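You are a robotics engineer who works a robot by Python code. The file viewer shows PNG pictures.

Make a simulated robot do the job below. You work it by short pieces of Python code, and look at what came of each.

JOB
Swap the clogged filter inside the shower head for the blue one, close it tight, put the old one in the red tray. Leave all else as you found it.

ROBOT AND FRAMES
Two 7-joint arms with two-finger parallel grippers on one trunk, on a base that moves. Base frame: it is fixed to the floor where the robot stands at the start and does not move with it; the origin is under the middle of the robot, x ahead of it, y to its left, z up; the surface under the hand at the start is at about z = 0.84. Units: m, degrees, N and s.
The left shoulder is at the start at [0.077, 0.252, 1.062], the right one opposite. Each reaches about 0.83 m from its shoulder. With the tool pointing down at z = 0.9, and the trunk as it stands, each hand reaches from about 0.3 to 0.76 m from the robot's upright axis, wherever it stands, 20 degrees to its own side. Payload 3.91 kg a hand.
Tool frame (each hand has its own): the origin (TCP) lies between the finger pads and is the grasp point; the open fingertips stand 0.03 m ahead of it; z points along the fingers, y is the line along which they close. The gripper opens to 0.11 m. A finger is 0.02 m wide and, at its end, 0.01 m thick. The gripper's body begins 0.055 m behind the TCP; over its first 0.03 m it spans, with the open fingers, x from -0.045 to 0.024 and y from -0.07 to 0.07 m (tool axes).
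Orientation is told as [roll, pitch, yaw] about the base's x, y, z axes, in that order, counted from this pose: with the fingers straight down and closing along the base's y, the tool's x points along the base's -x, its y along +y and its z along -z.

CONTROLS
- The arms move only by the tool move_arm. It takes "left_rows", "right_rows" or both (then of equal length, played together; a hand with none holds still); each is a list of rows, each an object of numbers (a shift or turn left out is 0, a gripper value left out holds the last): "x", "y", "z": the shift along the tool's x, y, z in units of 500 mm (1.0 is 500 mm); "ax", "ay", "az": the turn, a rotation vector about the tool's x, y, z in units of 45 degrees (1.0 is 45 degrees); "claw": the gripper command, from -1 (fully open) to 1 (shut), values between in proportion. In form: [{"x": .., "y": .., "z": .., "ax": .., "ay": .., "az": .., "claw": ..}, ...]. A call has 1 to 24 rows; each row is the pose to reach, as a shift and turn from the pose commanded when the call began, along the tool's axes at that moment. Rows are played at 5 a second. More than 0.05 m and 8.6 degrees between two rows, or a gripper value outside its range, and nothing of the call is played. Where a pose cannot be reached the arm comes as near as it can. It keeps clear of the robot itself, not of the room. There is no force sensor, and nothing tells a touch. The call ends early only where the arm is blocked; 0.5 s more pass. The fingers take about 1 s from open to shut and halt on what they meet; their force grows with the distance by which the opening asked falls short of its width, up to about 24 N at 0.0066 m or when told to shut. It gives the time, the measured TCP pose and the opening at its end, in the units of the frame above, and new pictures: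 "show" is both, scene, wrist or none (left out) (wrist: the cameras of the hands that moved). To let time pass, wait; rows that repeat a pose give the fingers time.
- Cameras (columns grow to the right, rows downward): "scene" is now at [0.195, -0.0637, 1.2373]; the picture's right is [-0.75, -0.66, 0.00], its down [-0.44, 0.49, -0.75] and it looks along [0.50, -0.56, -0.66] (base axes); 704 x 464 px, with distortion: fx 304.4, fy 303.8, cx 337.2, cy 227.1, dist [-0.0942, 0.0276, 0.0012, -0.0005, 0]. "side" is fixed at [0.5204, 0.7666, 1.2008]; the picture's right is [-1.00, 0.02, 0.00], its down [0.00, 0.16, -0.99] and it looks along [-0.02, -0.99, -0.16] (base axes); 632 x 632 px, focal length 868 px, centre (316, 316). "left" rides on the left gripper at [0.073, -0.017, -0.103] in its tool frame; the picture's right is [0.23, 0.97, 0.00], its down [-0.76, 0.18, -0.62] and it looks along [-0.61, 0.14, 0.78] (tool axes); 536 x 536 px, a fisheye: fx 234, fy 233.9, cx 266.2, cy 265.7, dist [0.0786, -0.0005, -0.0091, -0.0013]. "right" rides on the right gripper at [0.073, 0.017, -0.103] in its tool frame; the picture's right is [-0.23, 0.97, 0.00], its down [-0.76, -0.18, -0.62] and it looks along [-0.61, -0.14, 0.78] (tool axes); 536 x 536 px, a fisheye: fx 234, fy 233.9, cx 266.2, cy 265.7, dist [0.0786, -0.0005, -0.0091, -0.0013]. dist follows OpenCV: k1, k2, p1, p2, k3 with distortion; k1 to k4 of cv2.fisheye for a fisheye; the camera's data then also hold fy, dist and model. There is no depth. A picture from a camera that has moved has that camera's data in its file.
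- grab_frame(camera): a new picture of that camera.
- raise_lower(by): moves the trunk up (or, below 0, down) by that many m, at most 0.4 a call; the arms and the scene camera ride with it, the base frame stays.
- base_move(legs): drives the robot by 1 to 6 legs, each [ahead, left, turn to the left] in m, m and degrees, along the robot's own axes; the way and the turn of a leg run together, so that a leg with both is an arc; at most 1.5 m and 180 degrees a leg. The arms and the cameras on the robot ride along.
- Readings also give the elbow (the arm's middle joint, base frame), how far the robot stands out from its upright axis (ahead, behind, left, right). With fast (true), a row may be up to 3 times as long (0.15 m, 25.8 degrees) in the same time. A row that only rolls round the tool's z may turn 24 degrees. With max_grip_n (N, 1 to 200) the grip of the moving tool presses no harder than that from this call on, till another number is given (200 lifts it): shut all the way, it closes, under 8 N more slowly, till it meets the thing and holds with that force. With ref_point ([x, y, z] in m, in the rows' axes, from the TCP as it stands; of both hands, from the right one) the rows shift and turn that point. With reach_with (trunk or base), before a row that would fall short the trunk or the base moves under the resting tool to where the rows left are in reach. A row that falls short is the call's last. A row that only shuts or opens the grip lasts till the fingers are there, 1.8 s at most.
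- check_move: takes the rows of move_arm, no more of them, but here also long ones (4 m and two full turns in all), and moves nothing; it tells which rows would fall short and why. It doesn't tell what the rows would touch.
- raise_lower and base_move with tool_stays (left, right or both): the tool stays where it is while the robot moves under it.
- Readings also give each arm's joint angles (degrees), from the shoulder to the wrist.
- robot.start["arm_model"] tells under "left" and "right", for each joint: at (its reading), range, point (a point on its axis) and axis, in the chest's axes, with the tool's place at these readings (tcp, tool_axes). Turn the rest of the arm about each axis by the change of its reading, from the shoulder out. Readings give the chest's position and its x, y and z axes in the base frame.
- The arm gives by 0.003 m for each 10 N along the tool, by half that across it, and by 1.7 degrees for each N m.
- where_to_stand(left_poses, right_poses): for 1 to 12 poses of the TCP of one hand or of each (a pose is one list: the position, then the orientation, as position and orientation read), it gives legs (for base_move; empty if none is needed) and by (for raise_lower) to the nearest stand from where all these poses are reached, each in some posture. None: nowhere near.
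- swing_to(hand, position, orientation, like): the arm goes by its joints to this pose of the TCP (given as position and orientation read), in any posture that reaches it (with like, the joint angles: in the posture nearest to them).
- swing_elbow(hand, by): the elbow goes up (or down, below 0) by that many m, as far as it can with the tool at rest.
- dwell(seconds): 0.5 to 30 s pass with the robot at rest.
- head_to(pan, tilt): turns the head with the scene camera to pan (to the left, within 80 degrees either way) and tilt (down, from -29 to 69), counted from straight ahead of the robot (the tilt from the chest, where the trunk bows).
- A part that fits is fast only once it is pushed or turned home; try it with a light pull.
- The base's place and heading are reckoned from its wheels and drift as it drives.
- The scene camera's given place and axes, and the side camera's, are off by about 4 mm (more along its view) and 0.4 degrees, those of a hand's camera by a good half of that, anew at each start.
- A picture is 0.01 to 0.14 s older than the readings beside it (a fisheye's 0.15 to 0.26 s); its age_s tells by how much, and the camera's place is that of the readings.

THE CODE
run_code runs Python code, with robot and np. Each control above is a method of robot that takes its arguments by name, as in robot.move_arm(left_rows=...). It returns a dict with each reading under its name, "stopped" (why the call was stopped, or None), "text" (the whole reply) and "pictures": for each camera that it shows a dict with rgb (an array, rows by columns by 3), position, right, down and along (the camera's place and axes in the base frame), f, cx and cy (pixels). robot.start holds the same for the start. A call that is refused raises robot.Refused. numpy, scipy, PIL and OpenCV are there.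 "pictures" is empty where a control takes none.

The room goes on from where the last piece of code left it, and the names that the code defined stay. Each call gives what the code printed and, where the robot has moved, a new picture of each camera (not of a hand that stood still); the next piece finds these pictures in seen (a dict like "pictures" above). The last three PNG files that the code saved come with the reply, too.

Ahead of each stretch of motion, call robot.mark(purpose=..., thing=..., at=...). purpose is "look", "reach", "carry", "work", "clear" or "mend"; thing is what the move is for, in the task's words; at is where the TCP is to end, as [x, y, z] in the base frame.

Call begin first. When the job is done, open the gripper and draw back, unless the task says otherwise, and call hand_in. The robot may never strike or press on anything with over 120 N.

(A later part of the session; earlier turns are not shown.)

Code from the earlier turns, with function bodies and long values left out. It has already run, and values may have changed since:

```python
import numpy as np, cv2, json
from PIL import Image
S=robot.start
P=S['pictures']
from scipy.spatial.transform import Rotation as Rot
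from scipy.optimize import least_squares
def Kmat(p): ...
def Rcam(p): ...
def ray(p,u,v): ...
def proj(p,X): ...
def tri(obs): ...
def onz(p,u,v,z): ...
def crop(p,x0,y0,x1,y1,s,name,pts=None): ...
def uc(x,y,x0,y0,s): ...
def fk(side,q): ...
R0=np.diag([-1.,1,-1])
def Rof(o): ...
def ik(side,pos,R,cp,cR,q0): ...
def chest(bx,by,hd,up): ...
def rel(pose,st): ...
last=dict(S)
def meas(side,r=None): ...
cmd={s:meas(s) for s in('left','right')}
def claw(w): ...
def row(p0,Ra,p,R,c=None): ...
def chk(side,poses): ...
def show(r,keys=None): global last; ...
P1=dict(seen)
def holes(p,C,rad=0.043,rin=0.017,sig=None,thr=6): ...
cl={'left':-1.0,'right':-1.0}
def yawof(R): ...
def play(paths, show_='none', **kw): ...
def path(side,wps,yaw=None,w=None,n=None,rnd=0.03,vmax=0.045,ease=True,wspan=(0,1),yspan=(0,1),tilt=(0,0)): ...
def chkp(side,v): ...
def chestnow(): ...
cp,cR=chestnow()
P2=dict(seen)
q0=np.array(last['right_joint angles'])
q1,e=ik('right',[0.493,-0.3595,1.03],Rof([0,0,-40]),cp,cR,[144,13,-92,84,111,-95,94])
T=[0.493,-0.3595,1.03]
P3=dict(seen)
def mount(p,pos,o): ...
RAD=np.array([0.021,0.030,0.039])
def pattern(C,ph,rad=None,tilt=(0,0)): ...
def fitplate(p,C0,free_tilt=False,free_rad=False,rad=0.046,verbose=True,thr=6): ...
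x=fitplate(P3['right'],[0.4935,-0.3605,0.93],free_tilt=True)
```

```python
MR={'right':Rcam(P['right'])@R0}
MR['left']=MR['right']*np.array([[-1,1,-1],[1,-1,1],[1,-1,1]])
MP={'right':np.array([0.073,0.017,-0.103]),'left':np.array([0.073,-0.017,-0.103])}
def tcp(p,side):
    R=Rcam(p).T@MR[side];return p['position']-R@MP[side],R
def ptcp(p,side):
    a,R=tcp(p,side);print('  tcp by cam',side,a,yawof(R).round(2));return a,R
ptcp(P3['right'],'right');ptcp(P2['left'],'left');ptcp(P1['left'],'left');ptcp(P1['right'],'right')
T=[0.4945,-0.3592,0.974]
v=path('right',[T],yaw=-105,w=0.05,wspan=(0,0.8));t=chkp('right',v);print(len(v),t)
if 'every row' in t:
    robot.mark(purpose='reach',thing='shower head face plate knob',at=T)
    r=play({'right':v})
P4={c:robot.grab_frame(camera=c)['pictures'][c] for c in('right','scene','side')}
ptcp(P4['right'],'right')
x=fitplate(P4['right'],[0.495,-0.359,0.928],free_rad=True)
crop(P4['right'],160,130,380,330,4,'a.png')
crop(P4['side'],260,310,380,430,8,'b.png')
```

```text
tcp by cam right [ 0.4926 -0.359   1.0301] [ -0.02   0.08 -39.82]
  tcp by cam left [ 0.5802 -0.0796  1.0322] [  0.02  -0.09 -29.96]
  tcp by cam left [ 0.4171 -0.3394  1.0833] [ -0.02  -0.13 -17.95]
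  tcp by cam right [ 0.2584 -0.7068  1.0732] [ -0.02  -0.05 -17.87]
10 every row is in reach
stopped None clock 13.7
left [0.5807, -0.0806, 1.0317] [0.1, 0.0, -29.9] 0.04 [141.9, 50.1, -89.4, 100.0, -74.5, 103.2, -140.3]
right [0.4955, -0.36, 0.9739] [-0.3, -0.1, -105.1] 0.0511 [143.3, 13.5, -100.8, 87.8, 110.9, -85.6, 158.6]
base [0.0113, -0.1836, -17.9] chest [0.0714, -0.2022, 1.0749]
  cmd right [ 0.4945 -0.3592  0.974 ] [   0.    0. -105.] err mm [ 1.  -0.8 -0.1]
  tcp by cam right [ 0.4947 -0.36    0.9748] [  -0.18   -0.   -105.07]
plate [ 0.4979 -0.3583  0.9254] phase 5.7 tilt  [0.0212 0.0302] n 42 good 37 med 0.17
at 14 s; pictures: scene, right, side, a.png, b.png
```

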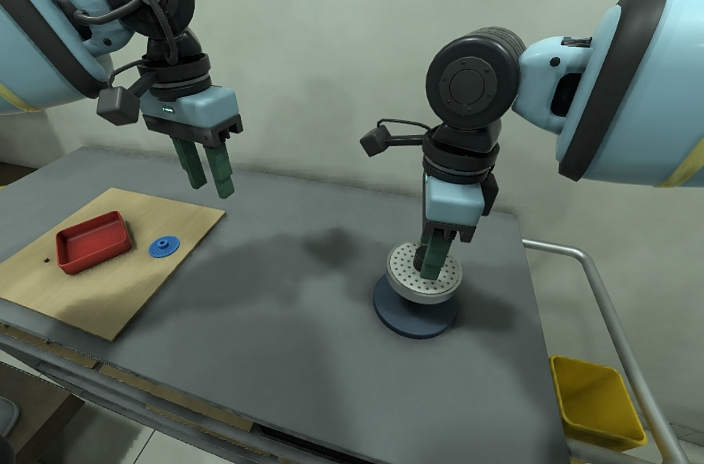

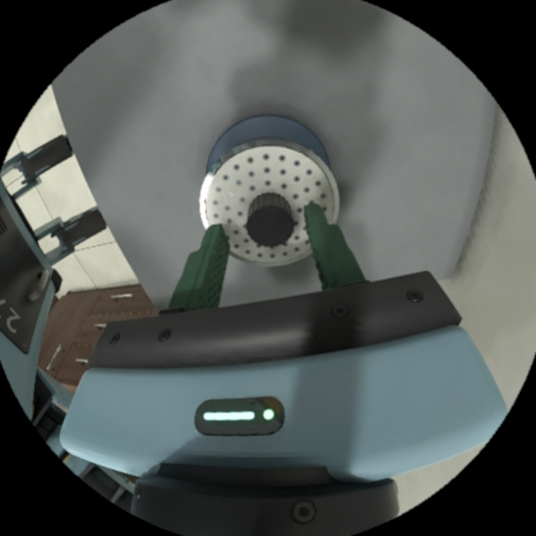

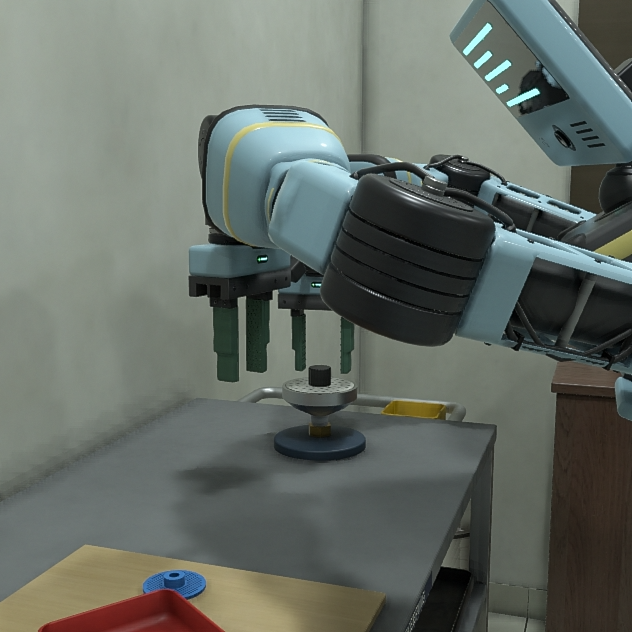

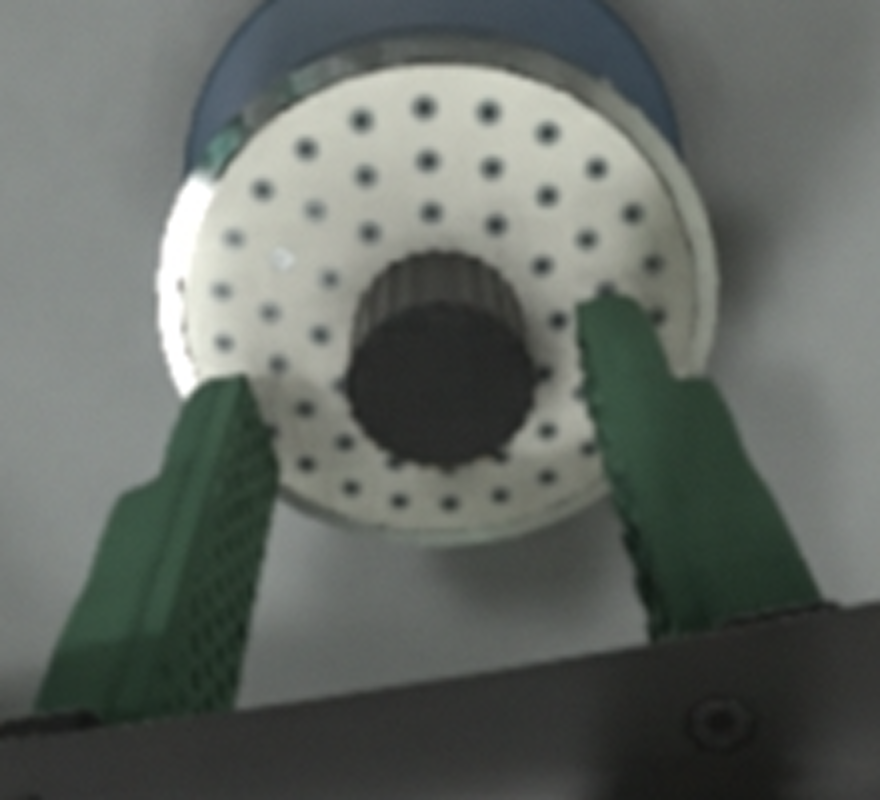

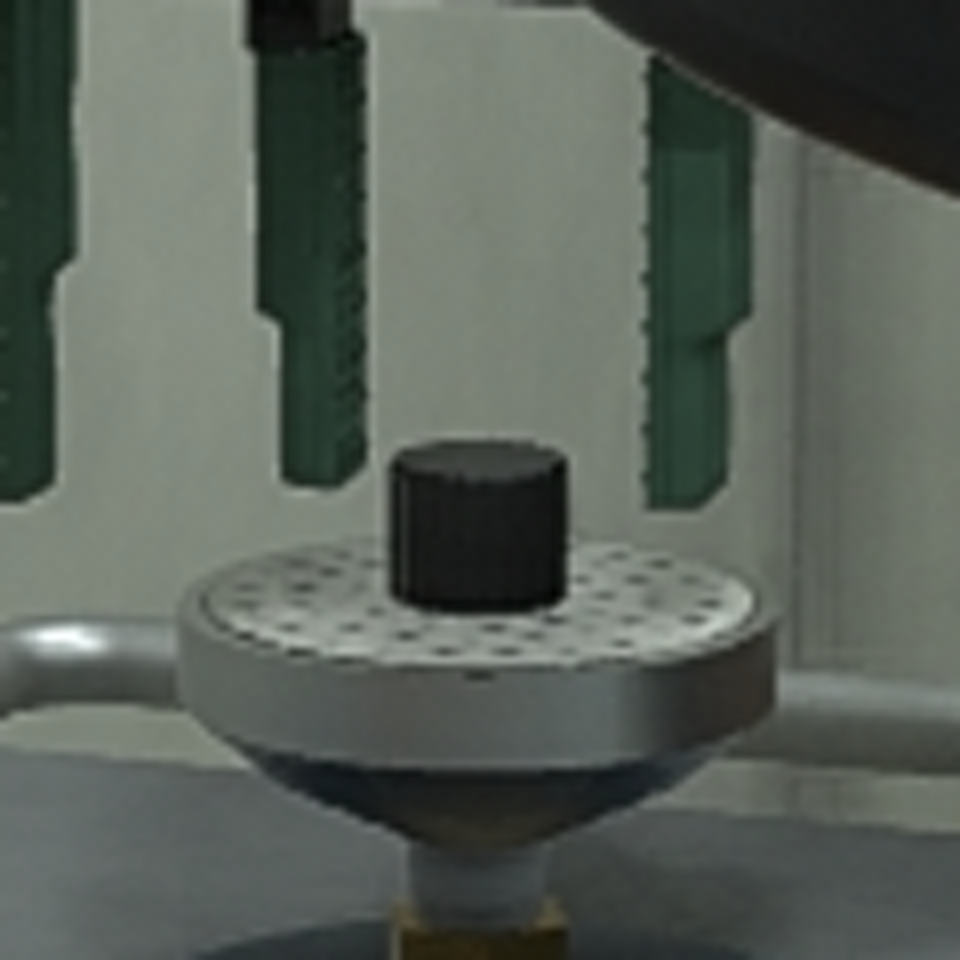

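```python
K=np.array([0.4986,-0.3592,0.9615])
robot.mark(purpose='reach',thing='shower head face plate knob',at=list(K))
v=path('right',[K],n=3,w=0.04)
v+=[(K,v[-1][1],1.0)]
r=play({'right':v})
def grab(*cs): return {c:robot.grab_frame(camera=c)['pictures'][c] for c in cs}
P5=grab('right','side');ptcp(P5['right'],'right');fitplate(P5['right'],[0.498,-0.359,0.926])
print('width',last['right_gripper_width'])
def turn(side,dyaw,dz=0,step=22,c=None,dxy=(0,0),**kw):
    p0,Ra=cmd[side];n=int(np.ceil(abs(dyaw)/step));y0=yawof(Ra)[2]
    return [(p0+np.array([dxy[0],dxy[1],dz])*i/n,Rot.from_euler('z',dyaw*i/n,degrees=True).as_matrix()@Ra,cl[side] if c is None else c) for i in range(1,n+1)]
if 0.024<last['right_gripper_width']<0.034:
    robot.mark(purpose='work',thing='shower head face plate',at=list(K))
    r=play({'right':turn('right',22,step=8)})
    P6=grab('right','side','scene');ptcp(P6['right'],'right');fitplate(P6['right'],[0.498,-0.359,0.926])
    crop(P6['right'],160,130,380,330,4,'a.png')
    crop(P6['side'],260,350,380,470,8,'b.png')
```

```text
stopped None clock 15.3
left [0.5807, -0.0807, 1.0318] [0.1, 0.0, -29.9] 0.04 [141.9, 50.1, -89.4, 100.0, -74.5, 103.2, -140.3]
right [0.4986, -0.3609, 0.9615] [-0.2, -0.1, -105.0] 0.0292 [142.0, 13.3, -101.4, 87.5, 109.7, -84.7, 158.4]
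base [0.0114, -0.1836, -17.9] chest [0.0715, -0.2022, 1.0749]
  cmd right [ 0.4986 -0.3592  0.9615] [   0.    0. -105.] err mm [ 0.  -1.7  0. ]
  tcp by cam right [ 0.499  -0.3605  0.9618] [  -0.13   -0.17 -104.97]
plate [ 0.4988 -0.3576  0.926 ] phase 5.9 tilt   n 33 good 31 med 0.22
width 0.0292
stopped None clock 16.3
left [0.5812, -0.0806, 1.0327] [0.1, 0.0, -29.9] 0.04 [141.9, 50.1, -89.4, 100.0, -74.5, 103.2, -140.3]
right [0.499, -0.3609, 0.9616] [-0.1, -0.1, -83.2] 0.0292 [139.9, 13.6, -98.6, 87.5, 107.5, -86.8, 137.4]
base [0.0114, -0.1836, -17.9] chest [0.0717, -0.2025, 1.0749]
  cmd right [ 0.4986 -0.3592  0.9615] [  0.   0. -83.] err mm [ 0.4 -1.7  0.1]
  tcp by cam right [ 0.4987 -0.3601  0.9615] [ -0.06  -0.13 -83.23]
plate [ 0.4974 -0.3575  0.9258] phase 27.6 tilt   n 29 good 28 med 0.22
at 16 s; pictures: scene, right, side, a.png, b.png
```

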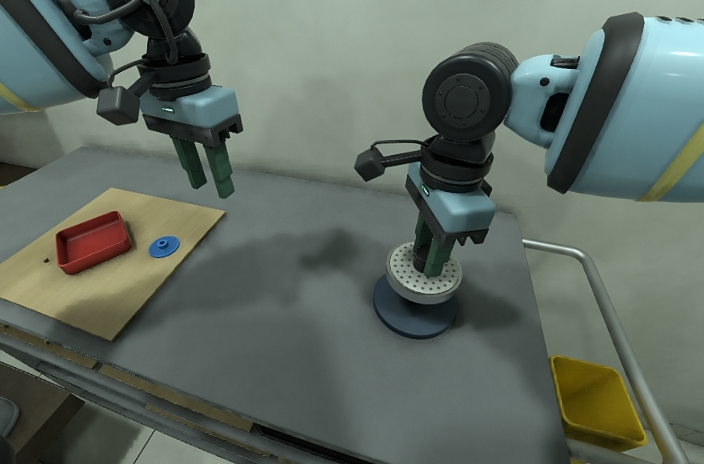

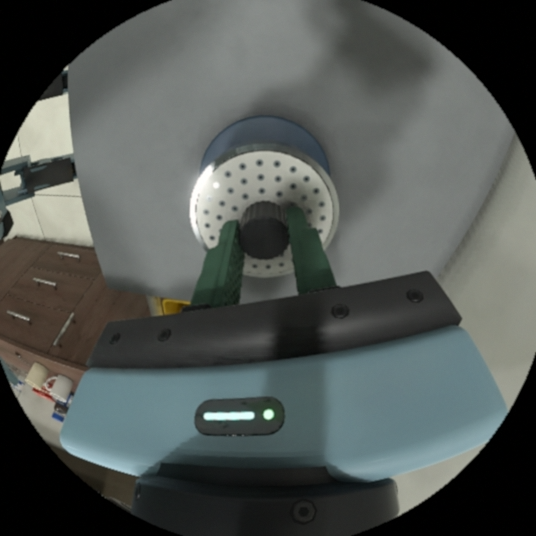

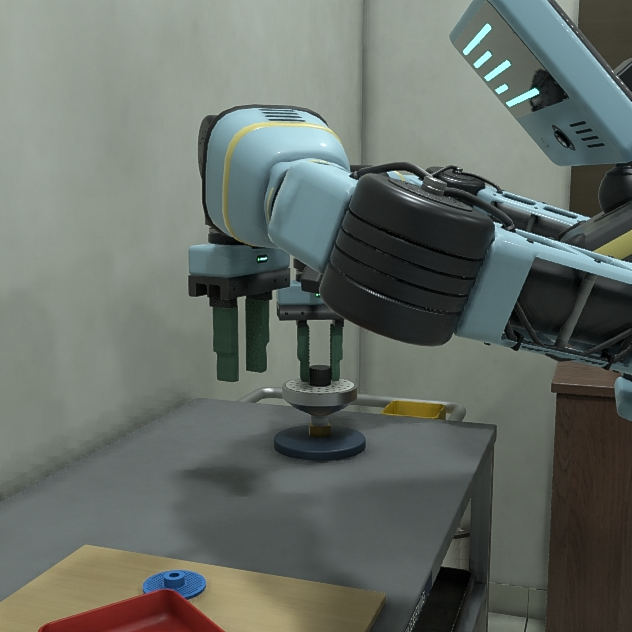

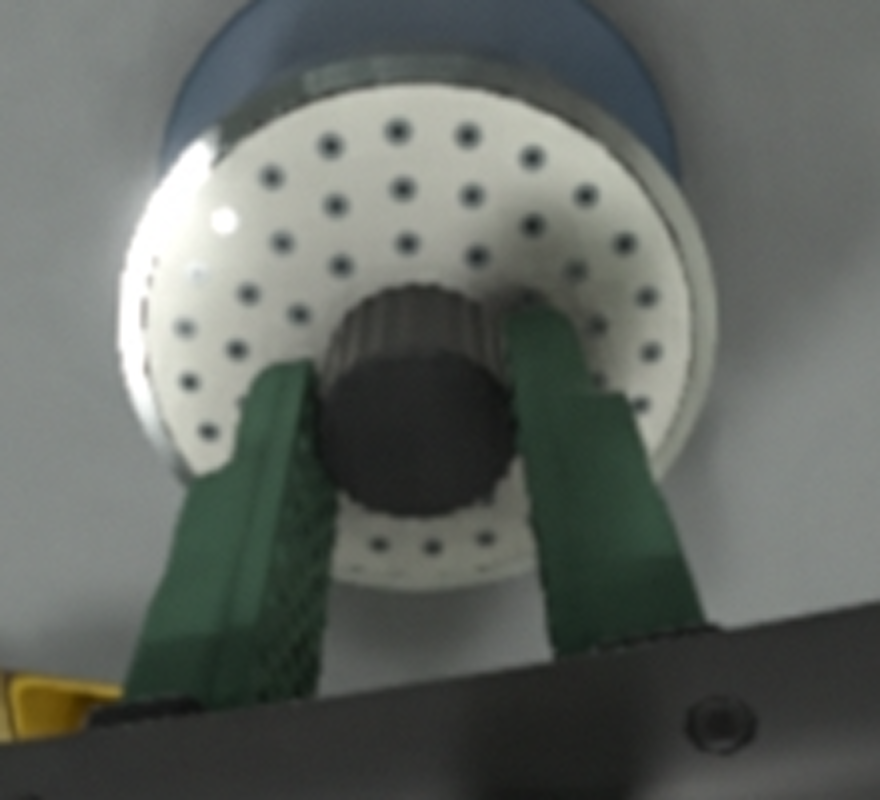

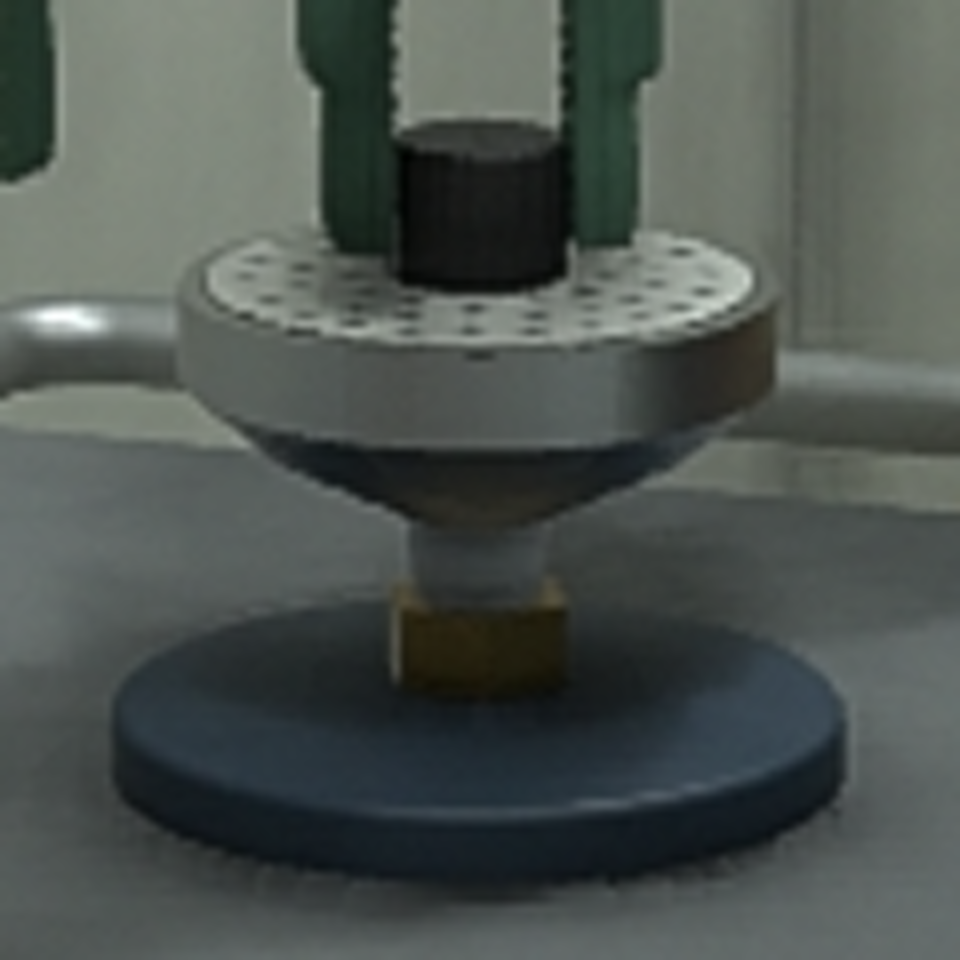

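```python
def state(side='right',C=None,ph=True):
    Q=grab(side,'side','scene');a,R=ptcp(Q[side],side)
    x=fitplate(Q[side],C if C is not None else a+[0,0,-0.036])
    print('  plate in tool mm',(R.T@(x[:3]-a)*1000).round(1),'phase-yaw %.1f'%((x[3]-yawof(R)[2])%60))
    return Q,a,R,x
robot.mark(purpose='work',thing='shower head face plate',at=list(K+[0,0,0.001]))
r=play({'right':turn('right',88,dz=0.0008,step=18)})
P7,a,R,x=state()
crop(P7['right'],160,130,380,330,4,'a.png')
crop(P7['side'],260,350,380,470,8,'b.png')
```

```text
stopped None clock 17.8
left [0.5801, -0.08, 1.0314] [0.0, 0.0, -29.9] 0.04 [142.0, 50.1, -89.3, 100.0, -74.5, 103.3, -140.3]
right [0.4993, -0.3606, 0.9621] [-0.1, -0.2, 5.0] 0.0292 [135.3, 13.9, -92.1, 87.4, 102.5, -91.6, 50.4]
base [0.0113, -0.1835, -17.9] chest [0.0728, -0.2033, 1.0736]
  cmd right [ 0.4986 -0.3592  0.9623] [0. 0. 5.] err mm [ 0.7 -1.4 -0.2]
  tcp by cam right [ 0.4992 -0.3596  0.9628] [-0.05 -0.17  5.13]
plate [ 0.4966 -0.3608  0.9271] phase 55.9 tilt   n 31 good 30 med 0.21
  plate in tool mm [ 2.9 -0.9 35.8] phase-yaw 50.8
at 18 s; pictures: scene, right, side, a.png, b.png
```

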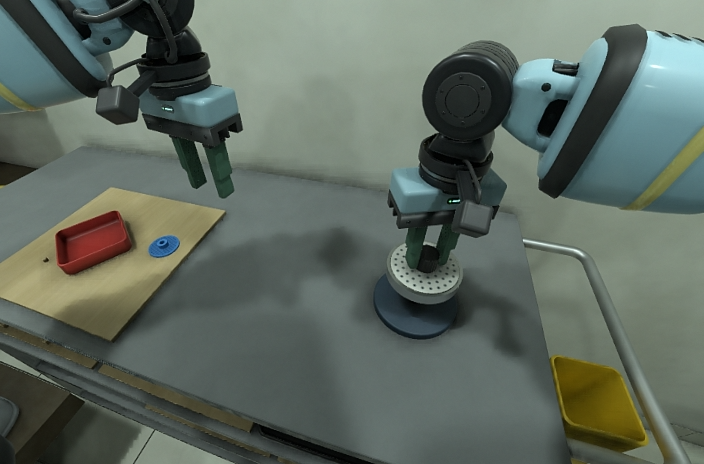

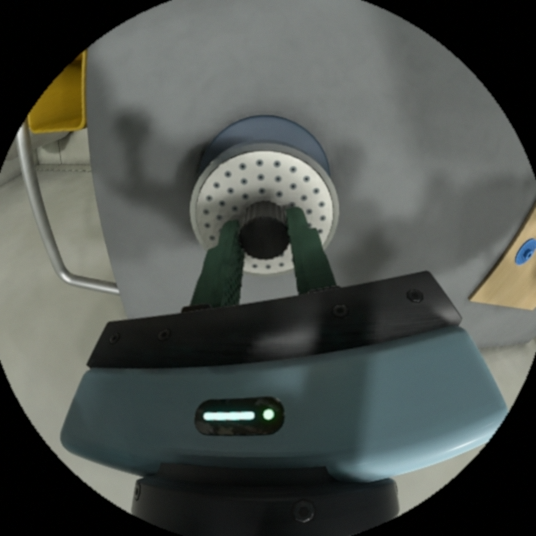

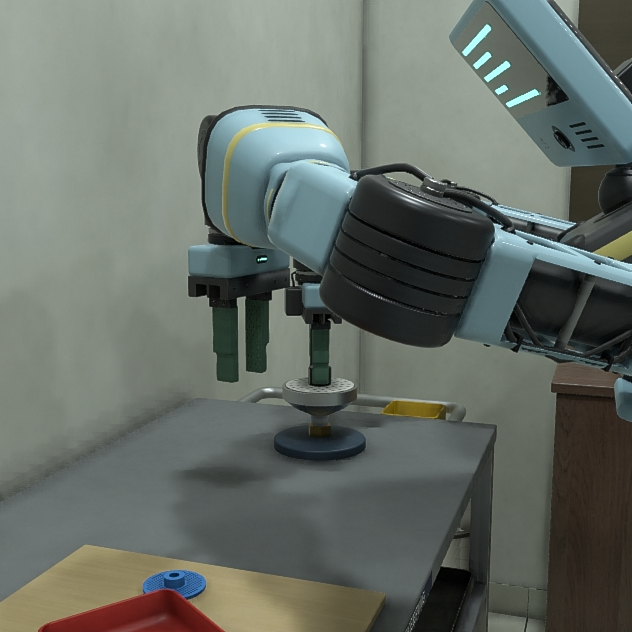

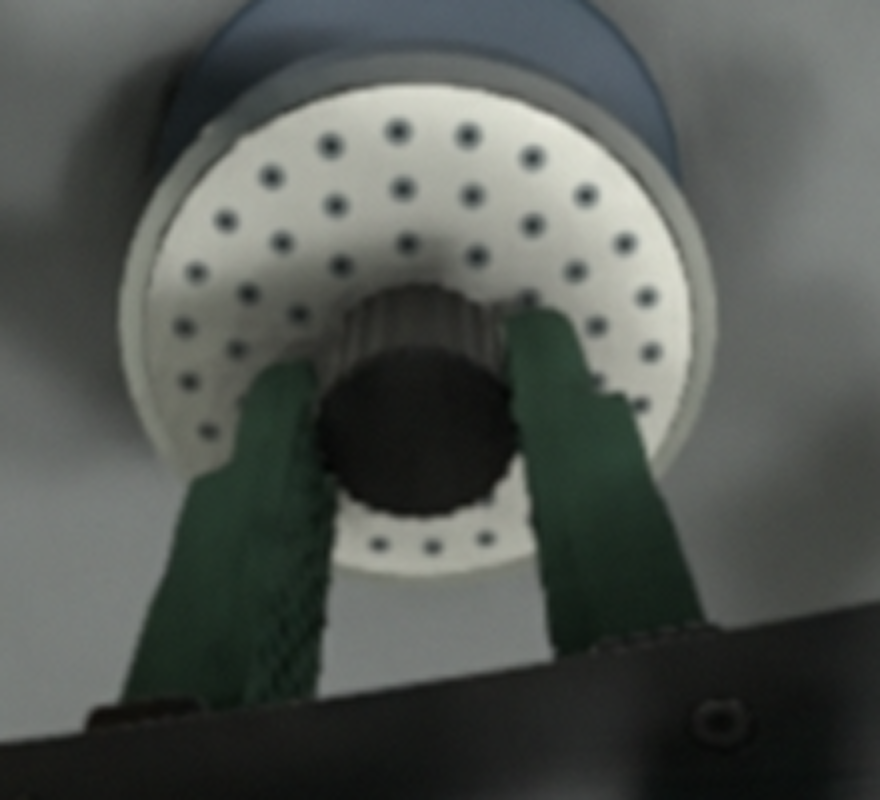

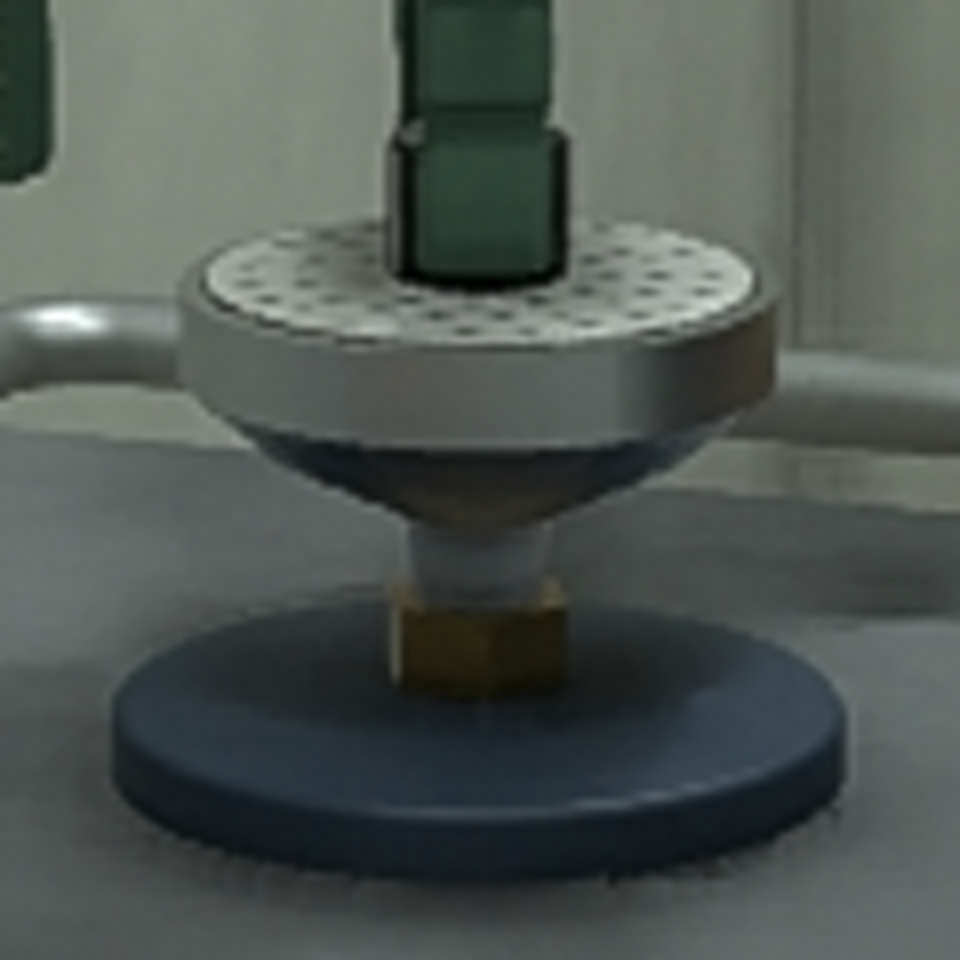

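```python
robot.mark(purpose='work',thing='shower head face plate',at=list(K+[0,0,0.004]))
r=play({'right':turn('right',210,dz=0.0032,step=21,dxy=(0.0002,-0.0003))})
P8,a,R,x=state()
crop(P8['right'],160,130,380,330,4,'a.png')
crop(P8['side'],260,350,380,470,8,'b.png')
```

```text
stopped None clock 20.2
left [0.5796, -0.0803, 1.0317] [0.1, 0.1, -30.0] 0.04 [141.9, 50.1, -89.4, 100.0, -74.6, 103.1, -140.3]
right [0.4973, -0.359, 0.9624] [-0.1, -0.1, -144.9] 0.0292 [127.5, 13.7, -82.0, 87.6, 95.1, -99.5, -158.3]
base [0.0113, -0.1836, -17.9] chest [0.0722, -0.2032, 1.0754]
  cmd right [ 0.4988 -0.3595  0.9655] [   0.    0. -145.] err mm [-1.5  0.5 -3.1]
  tcp by cam right [ 0.4971 -0.3613  0.9641] [  -0.13   -0.15 -144.93]
plate [ 0.4988 -0.3589  0.9284] phase 26.0 tilt   n 33 good 32 med 0.25
  plate in tool mm [ 2.8 -0.9 35.7] phase-yaw 50.9
at 20 s; pictures: scene, right, side, a.png, b.png
```

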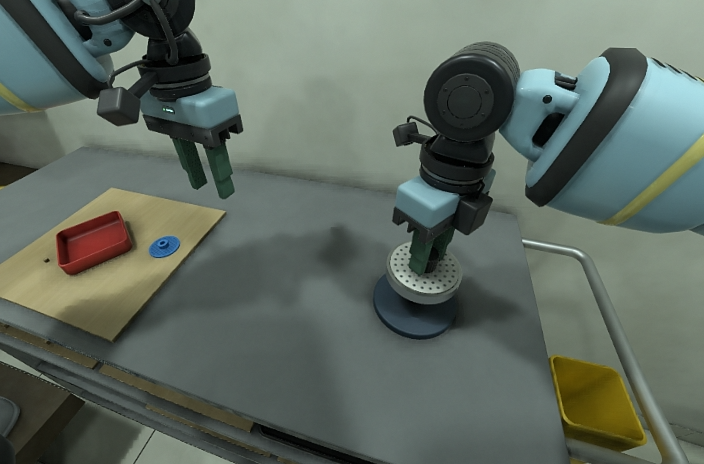

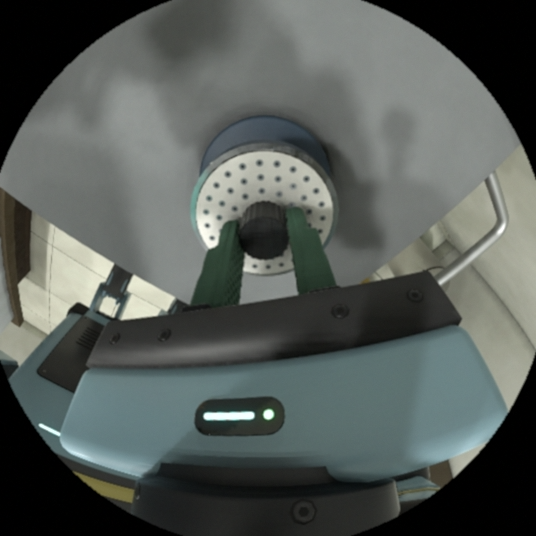

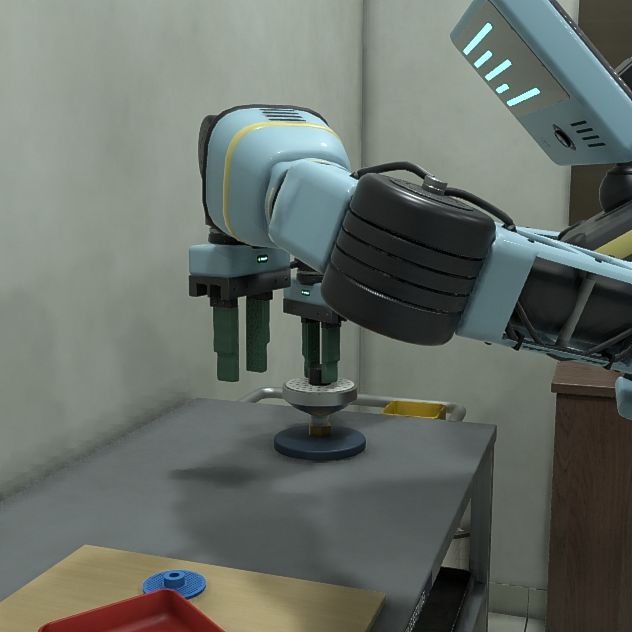

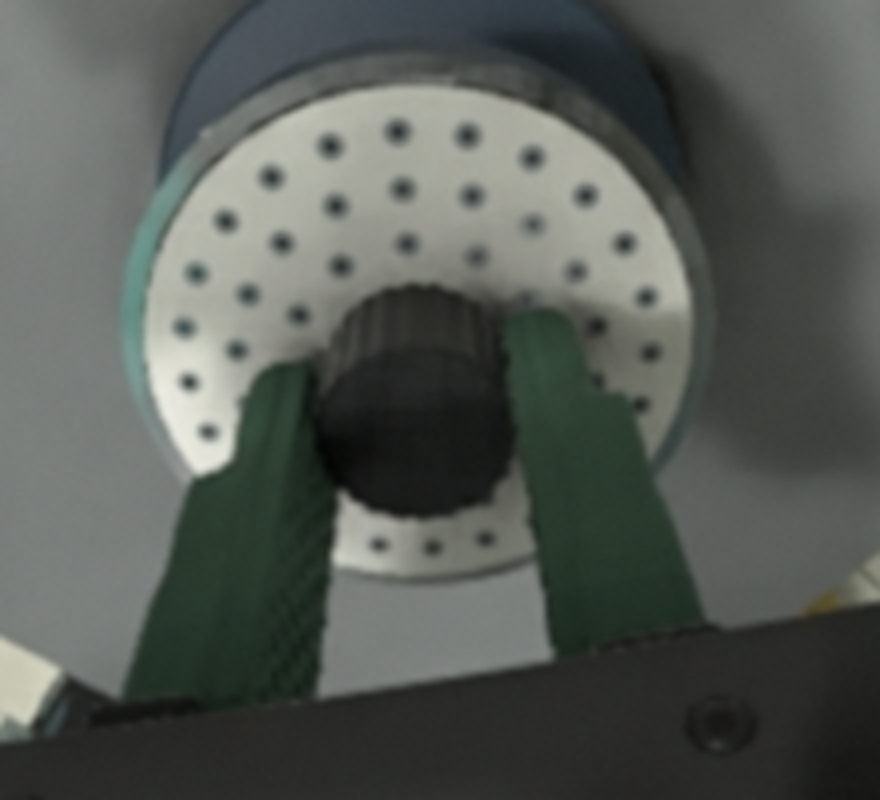

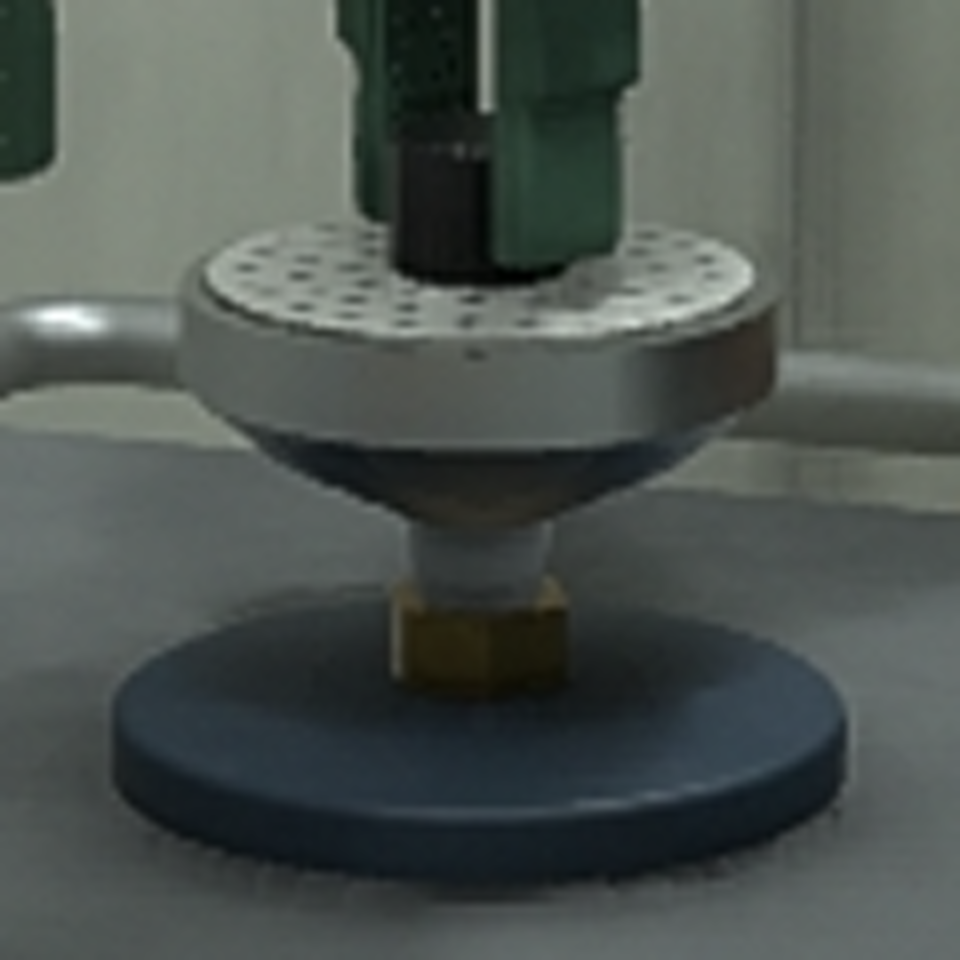

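```python
def regrip(dyaw,Pn):
    p0,Ra=cmd['right'];Pn=np.array(Pn)
    v=[(Pn,Ra,claw(0.042))];n=int(np.ceil(abs(dyaw)/23.5))
    v+=[(Pn,Rot.from_euler('z',dyaw*i/n,degrees=True).as_matrix()@Ra,claw(0.042) if i<n else claw(0.036)) for i in range(1,n+1)]
    v+=[(Pn,v[-1][1],1.0)]
    return v
def rows_roll(side,v):
    # keep the roll unwrapped beyond 180 degrees
    p0,Ra=cmd[side];return [row(p0,Ra,p,R,c)['az'] for p,R,c in v]
Kc=np.array([0.4984,-0.3597,0.9628])
robot.mark(purpose='work',thing='shower head face plate',at=list(Kc))
r=play({'right':regrip(-322,Kc)})
P9,a,R,x=state()
if 0.027<last['right_gripper_width']<0.031:
    robot.mark(purpose='work',thing='shower head face plate',at=list(Kc+[0,0,0.004]))
    r=play({'right':turn('right',322,dz=0.004,step=22)})
    P10,a,R,x=state()
    crop(P10['right'],160,130,380,330,4,'a.png')
    crop(P10['side'],260,350,380,470,8,'b.png')
```

```text
stopped None clock 24.1
left [0.579, -0.0809, 1.0323] [0.1, -0.2, -29.9] 0.04 [142.5, 50.0, -89.1, 99.8, -74.3, 103.6, -140.3]
right [0.4988, -0.3604, 0.9633] [-0.3, -0.1, -107.0] 0.0289 [142.8, 13.3, -101.5, 87.3, 110.5, -84.9, 160.2]
base [0.0113, -0.1836, -17.9] chest [0.0728, -0.2024, 1.0701]
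  cmd right [ 0.4984 -0.3597  0.9628] [   0.    0. -107.] err mm [ 0.4 -0.7  0.5]
  tcp by cam right [ 0.4981 -0.3609  0.9634] [  -0.32   -0.05 -107.01]
plate [ 0.498 -0.358  0.928] phase 26.2 tilt   n 33 good 31 med 0.22
  plate in tool mm [ 2.8 -0.8 35.3] phase-yaw 13.2
stopped None clock 27.7
left [0.5802, -0.0807, 1.0333] [0.1, 0.1, -30.1] 0.04 [141.7, 50.2, -89.5, 100.1, -74.6, 103.0, -140.3]
right [0.498, -0.3627, 0.9641] [0.0, -0.1, -144.6] 0.0289 [127.6, 13.9, -82.2, 87.7, 95.1, -99.6, -158.7]
base [0.0113, -0.1836, -17.9] chest [0.0719, -0.2042, 1.0771]
  cmd right [ 0.4984 -0.3597  0.9668] [   0.    0. -145.] err mm [-0.4 -3.  -2.7]
  tcp by cam right [ 0.4985 -0.3621  0.964 ] [   0.06   -0.21 -144.63]
plate [ 0.5002 -0.3598  0.9285] phase 48.6 tilt   n 34 good 31 med 0.26
  plate in tool mm [ 2.8 -0.9 35.4] phase-yaw 13.2
at 28 s; pictures: scene, side, a.png, b.png
```

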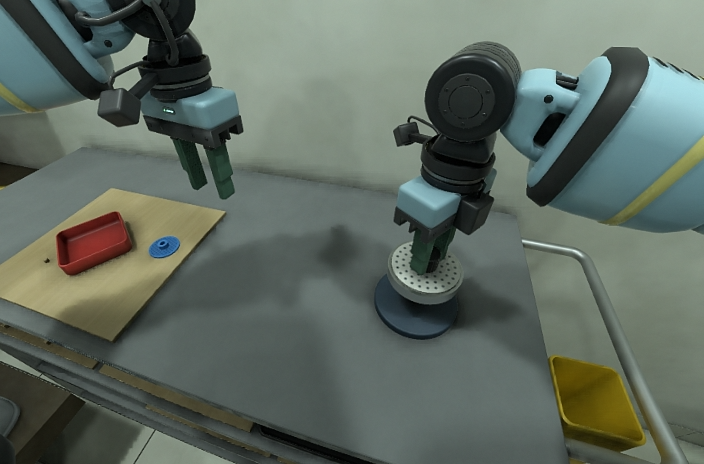

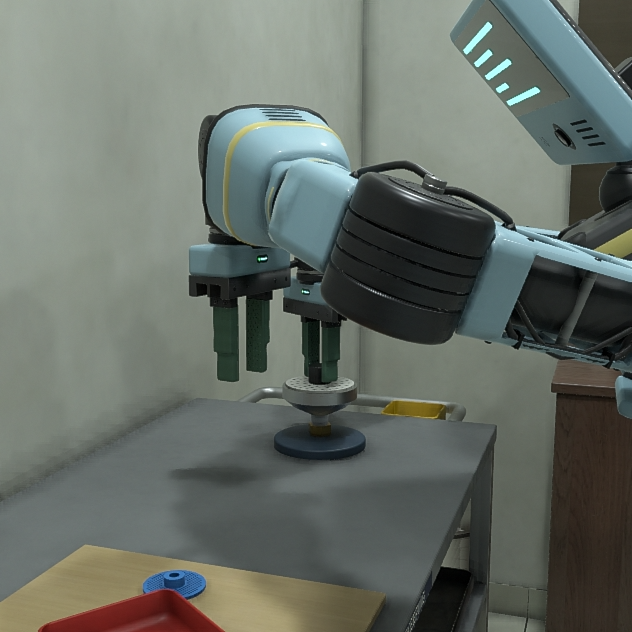

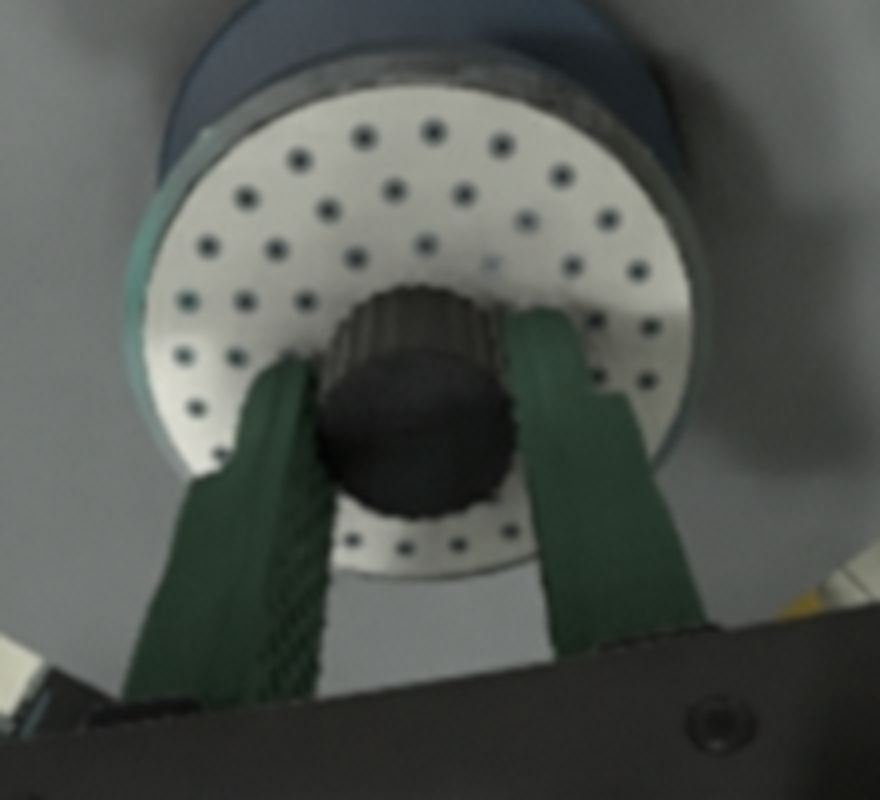

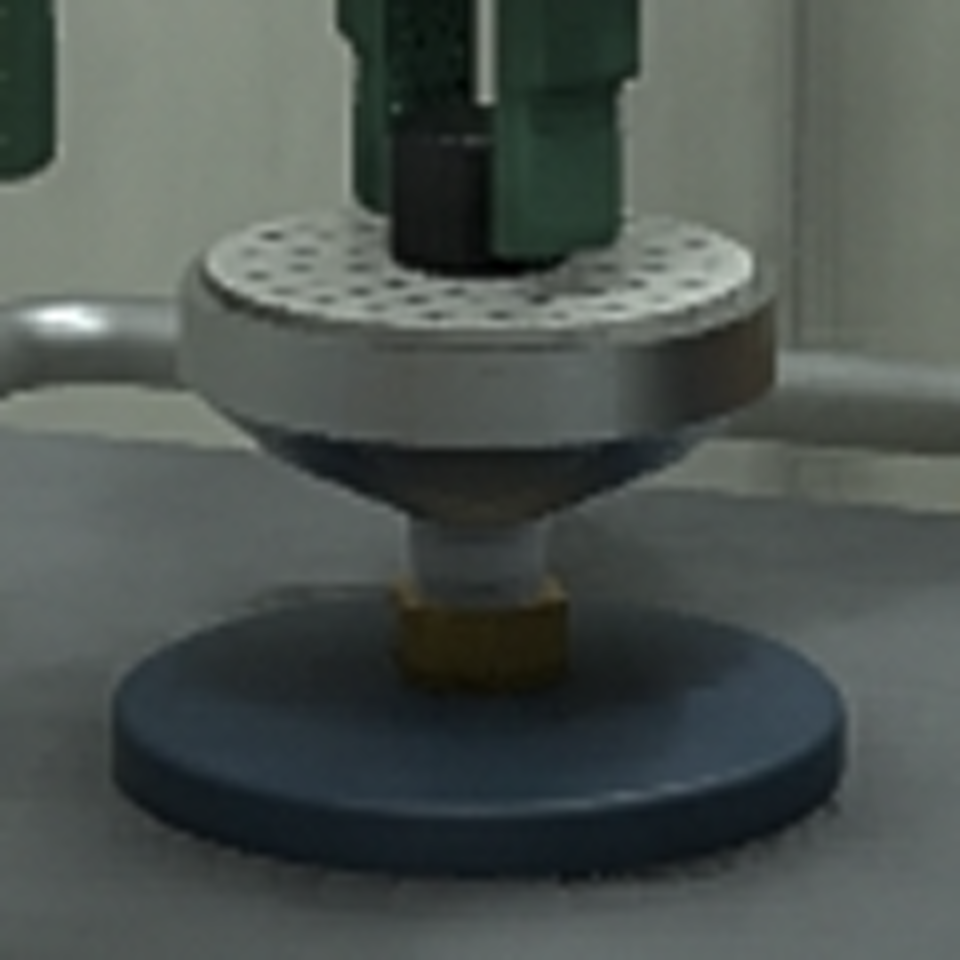

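```python
def strip(ps,box,s,name,gain=1.0):
    x0,y0,x1,y1=box
    ims=[cv2.resize(np.clip(p['rgb'][y0:y1,x0:x1].astype(float)*gain,0,255).astype(np.uint8),None,fx=s,fy=s,interpolation=cv2.INTER_CUBIC) for p in ps]
    Image.fromarray(np.hstack(ims)).save(name)
def avg(cam,n=6):
    ps=[robot.grab_frame(camera=cam)['pictures'][cam] for _ in range(n)]
    p=dict(ps[-1]);p['rgb']=np.mean([q['rgb'] for q in ps],0).round().astype(np.uint8);return p
Pn=avg('side',4)
seq=[P['side'],P6['side'],P7['side'],P8['side'],P9['side'],P10['side'],Pn]
strip(seq,(304,405,336,465),7,'a.png',1.8)
def edge(p,xs,y0,y1,sign):
    g=p['rgb'].astype(float)[y0:y1,xs[0]:xs[1]].mean((1,2));d=np.diff(g)*sign;i=np.argmax(d[1:-1])+1
    w=np.clip(d[i-1:i+2],0,None);return y0+.5+(w*np.arange(i-1,i+2)).sum()/w.sum()
for p in seq:
    print('base bottom %.2f base top-front %.2f rim bottom %.2f'%(edge(p,(312,328),455,465,1),edge(p,(312,328),448,456,-1),edge(p,(312,328),402,410,-1)))
strip([P8['side'],P10['side']],(268,355,372,468),7,'b.png',1.5)
```

```text
base bottom 460.63 base top-front 452.02 rim bottom 405.79
base bottom 462.56 base top-front 452.00 rim bottom 405.79
base bottom 460.51 base top-front 451.96 rim bottom 405.79
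base bottom 462.43 base top-front 451.98 rim bottom 405.81
base bottom 462.45 base top-front 451.99 rim bottom 405.81
base bottom 459.69 base top-front 451.68 rim bottom 405.46
base bottom 459.70 base top-front 451.68 rim bottom 405.45
at 28 s; pictures: a.png, b.png
```

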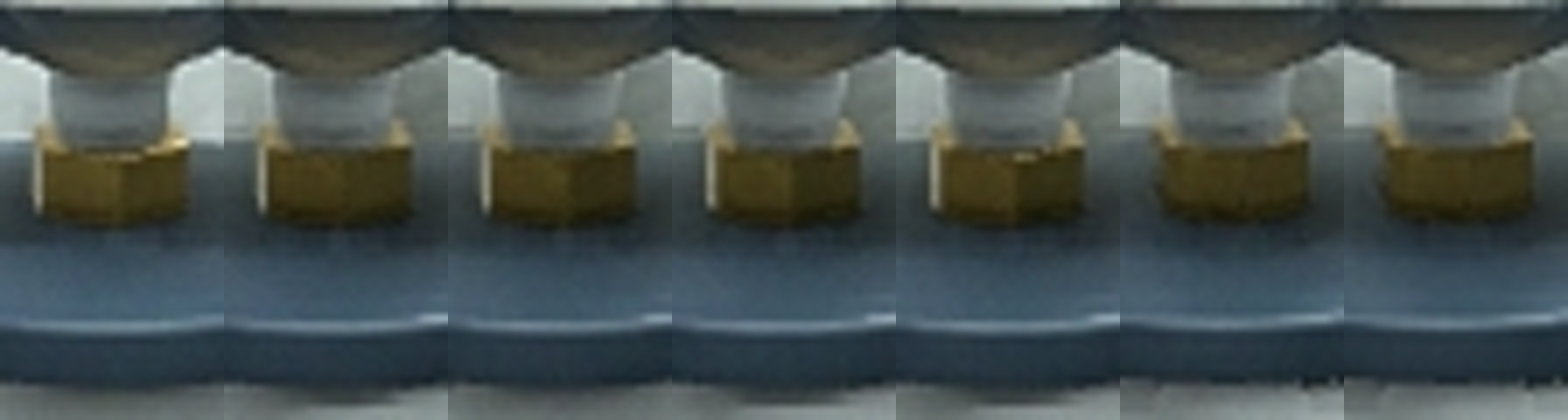

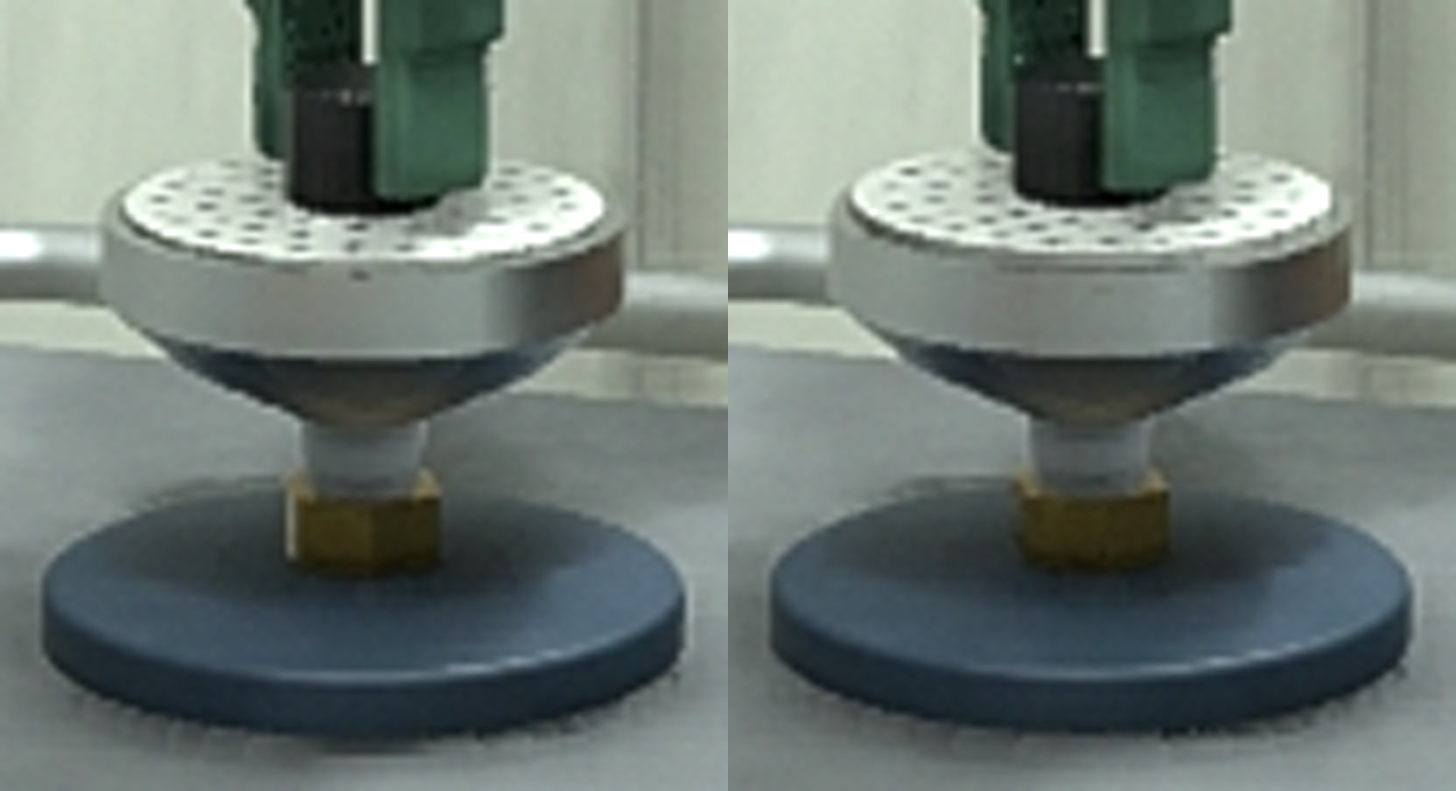

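```python
Ln=avg('left',6);Sn=avg('side',10);Rn=avg('right',6)
strip([P2['left'],Ln],(50,170,90,210),18,'a.png',2.2)
def nutprof(p):
    g=p['rgb'].astype(float)[429:435,304:336].mean(0);return g
for nm,p in(('P',P['side']),('P7',P7['side']),('P9',P9['side']),('now',Sn)):
    g=nutprof(p);print(nm,'R',g[:,0].round().astype(int));print(nm,'R-B',(g[:,0]-g[:,2]).round().astype(int))
def en(p):
    im=p['rgb'][420:442,304:336].astype(float);return cv2.resize(np.clip((im-20)*4,0,255).astype(np.uint8),None,fx=16,fy=16,interpolation=cv2.INTER_LANCZOS4)
Image.fromarray(np.hstack([en(P8['side']),en(P9['side']),en(Sn)])).save('b.png')
```

```text
P R [36 34 32 32 42 76 40 40 39 40 41 42 42 43 44 43 44 38 34 35 35 34 34 35 35 34 34 36 34 33 34 34]
P R-B [-7 -6 -6 -4  1  9 18 22 23 23 24 24 25 25 25 25 25 23 21 20 20 20 21 20 20 17  9  0 -5 -6 -7 -7]
P7 R [34 33 32 32 42 75 35 34 36 36 36 36 36 36 38 37 36 31 28 28 27 27 27 28 27 26 26 31 30 29 30 30]
P7 R-B [-5 -5 -5 -3  1  8 16 21 23 22 22 22 22 23 23 23 21 19 17 16 16 16 16 16 15 13  7  0 -4 -4 -4 -4]
P9 R [34 34 32 31 34 72 46 34 36 36 36 36 36 36 38 38 38 30 27 27 26 26 26 26 26 25 26 31 30 30 30 31]
P9 R-B [-6 -5 -5 -3  2  8 15 20 22 23 23 23 22 23 22 23 22 20 17 16 15 15 16 15 15 12  7  1 -3 -3 -4 -4]
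now R [33 33 31 32 31 29 29 31 32 34 33 33 32 32 32 32 32 31 31 31 31 30 29 28 29 28 25 29 28 28 28 29]
now R-B [-5 -5 -5 -4 -2  4 11 16 19 21 20 20 20 19 20 20 19 19 18 18 18 17 17 16 16 14  9  2 -3 -4 -4 -4]
at 28 s; pictures: a.png, b.png
```

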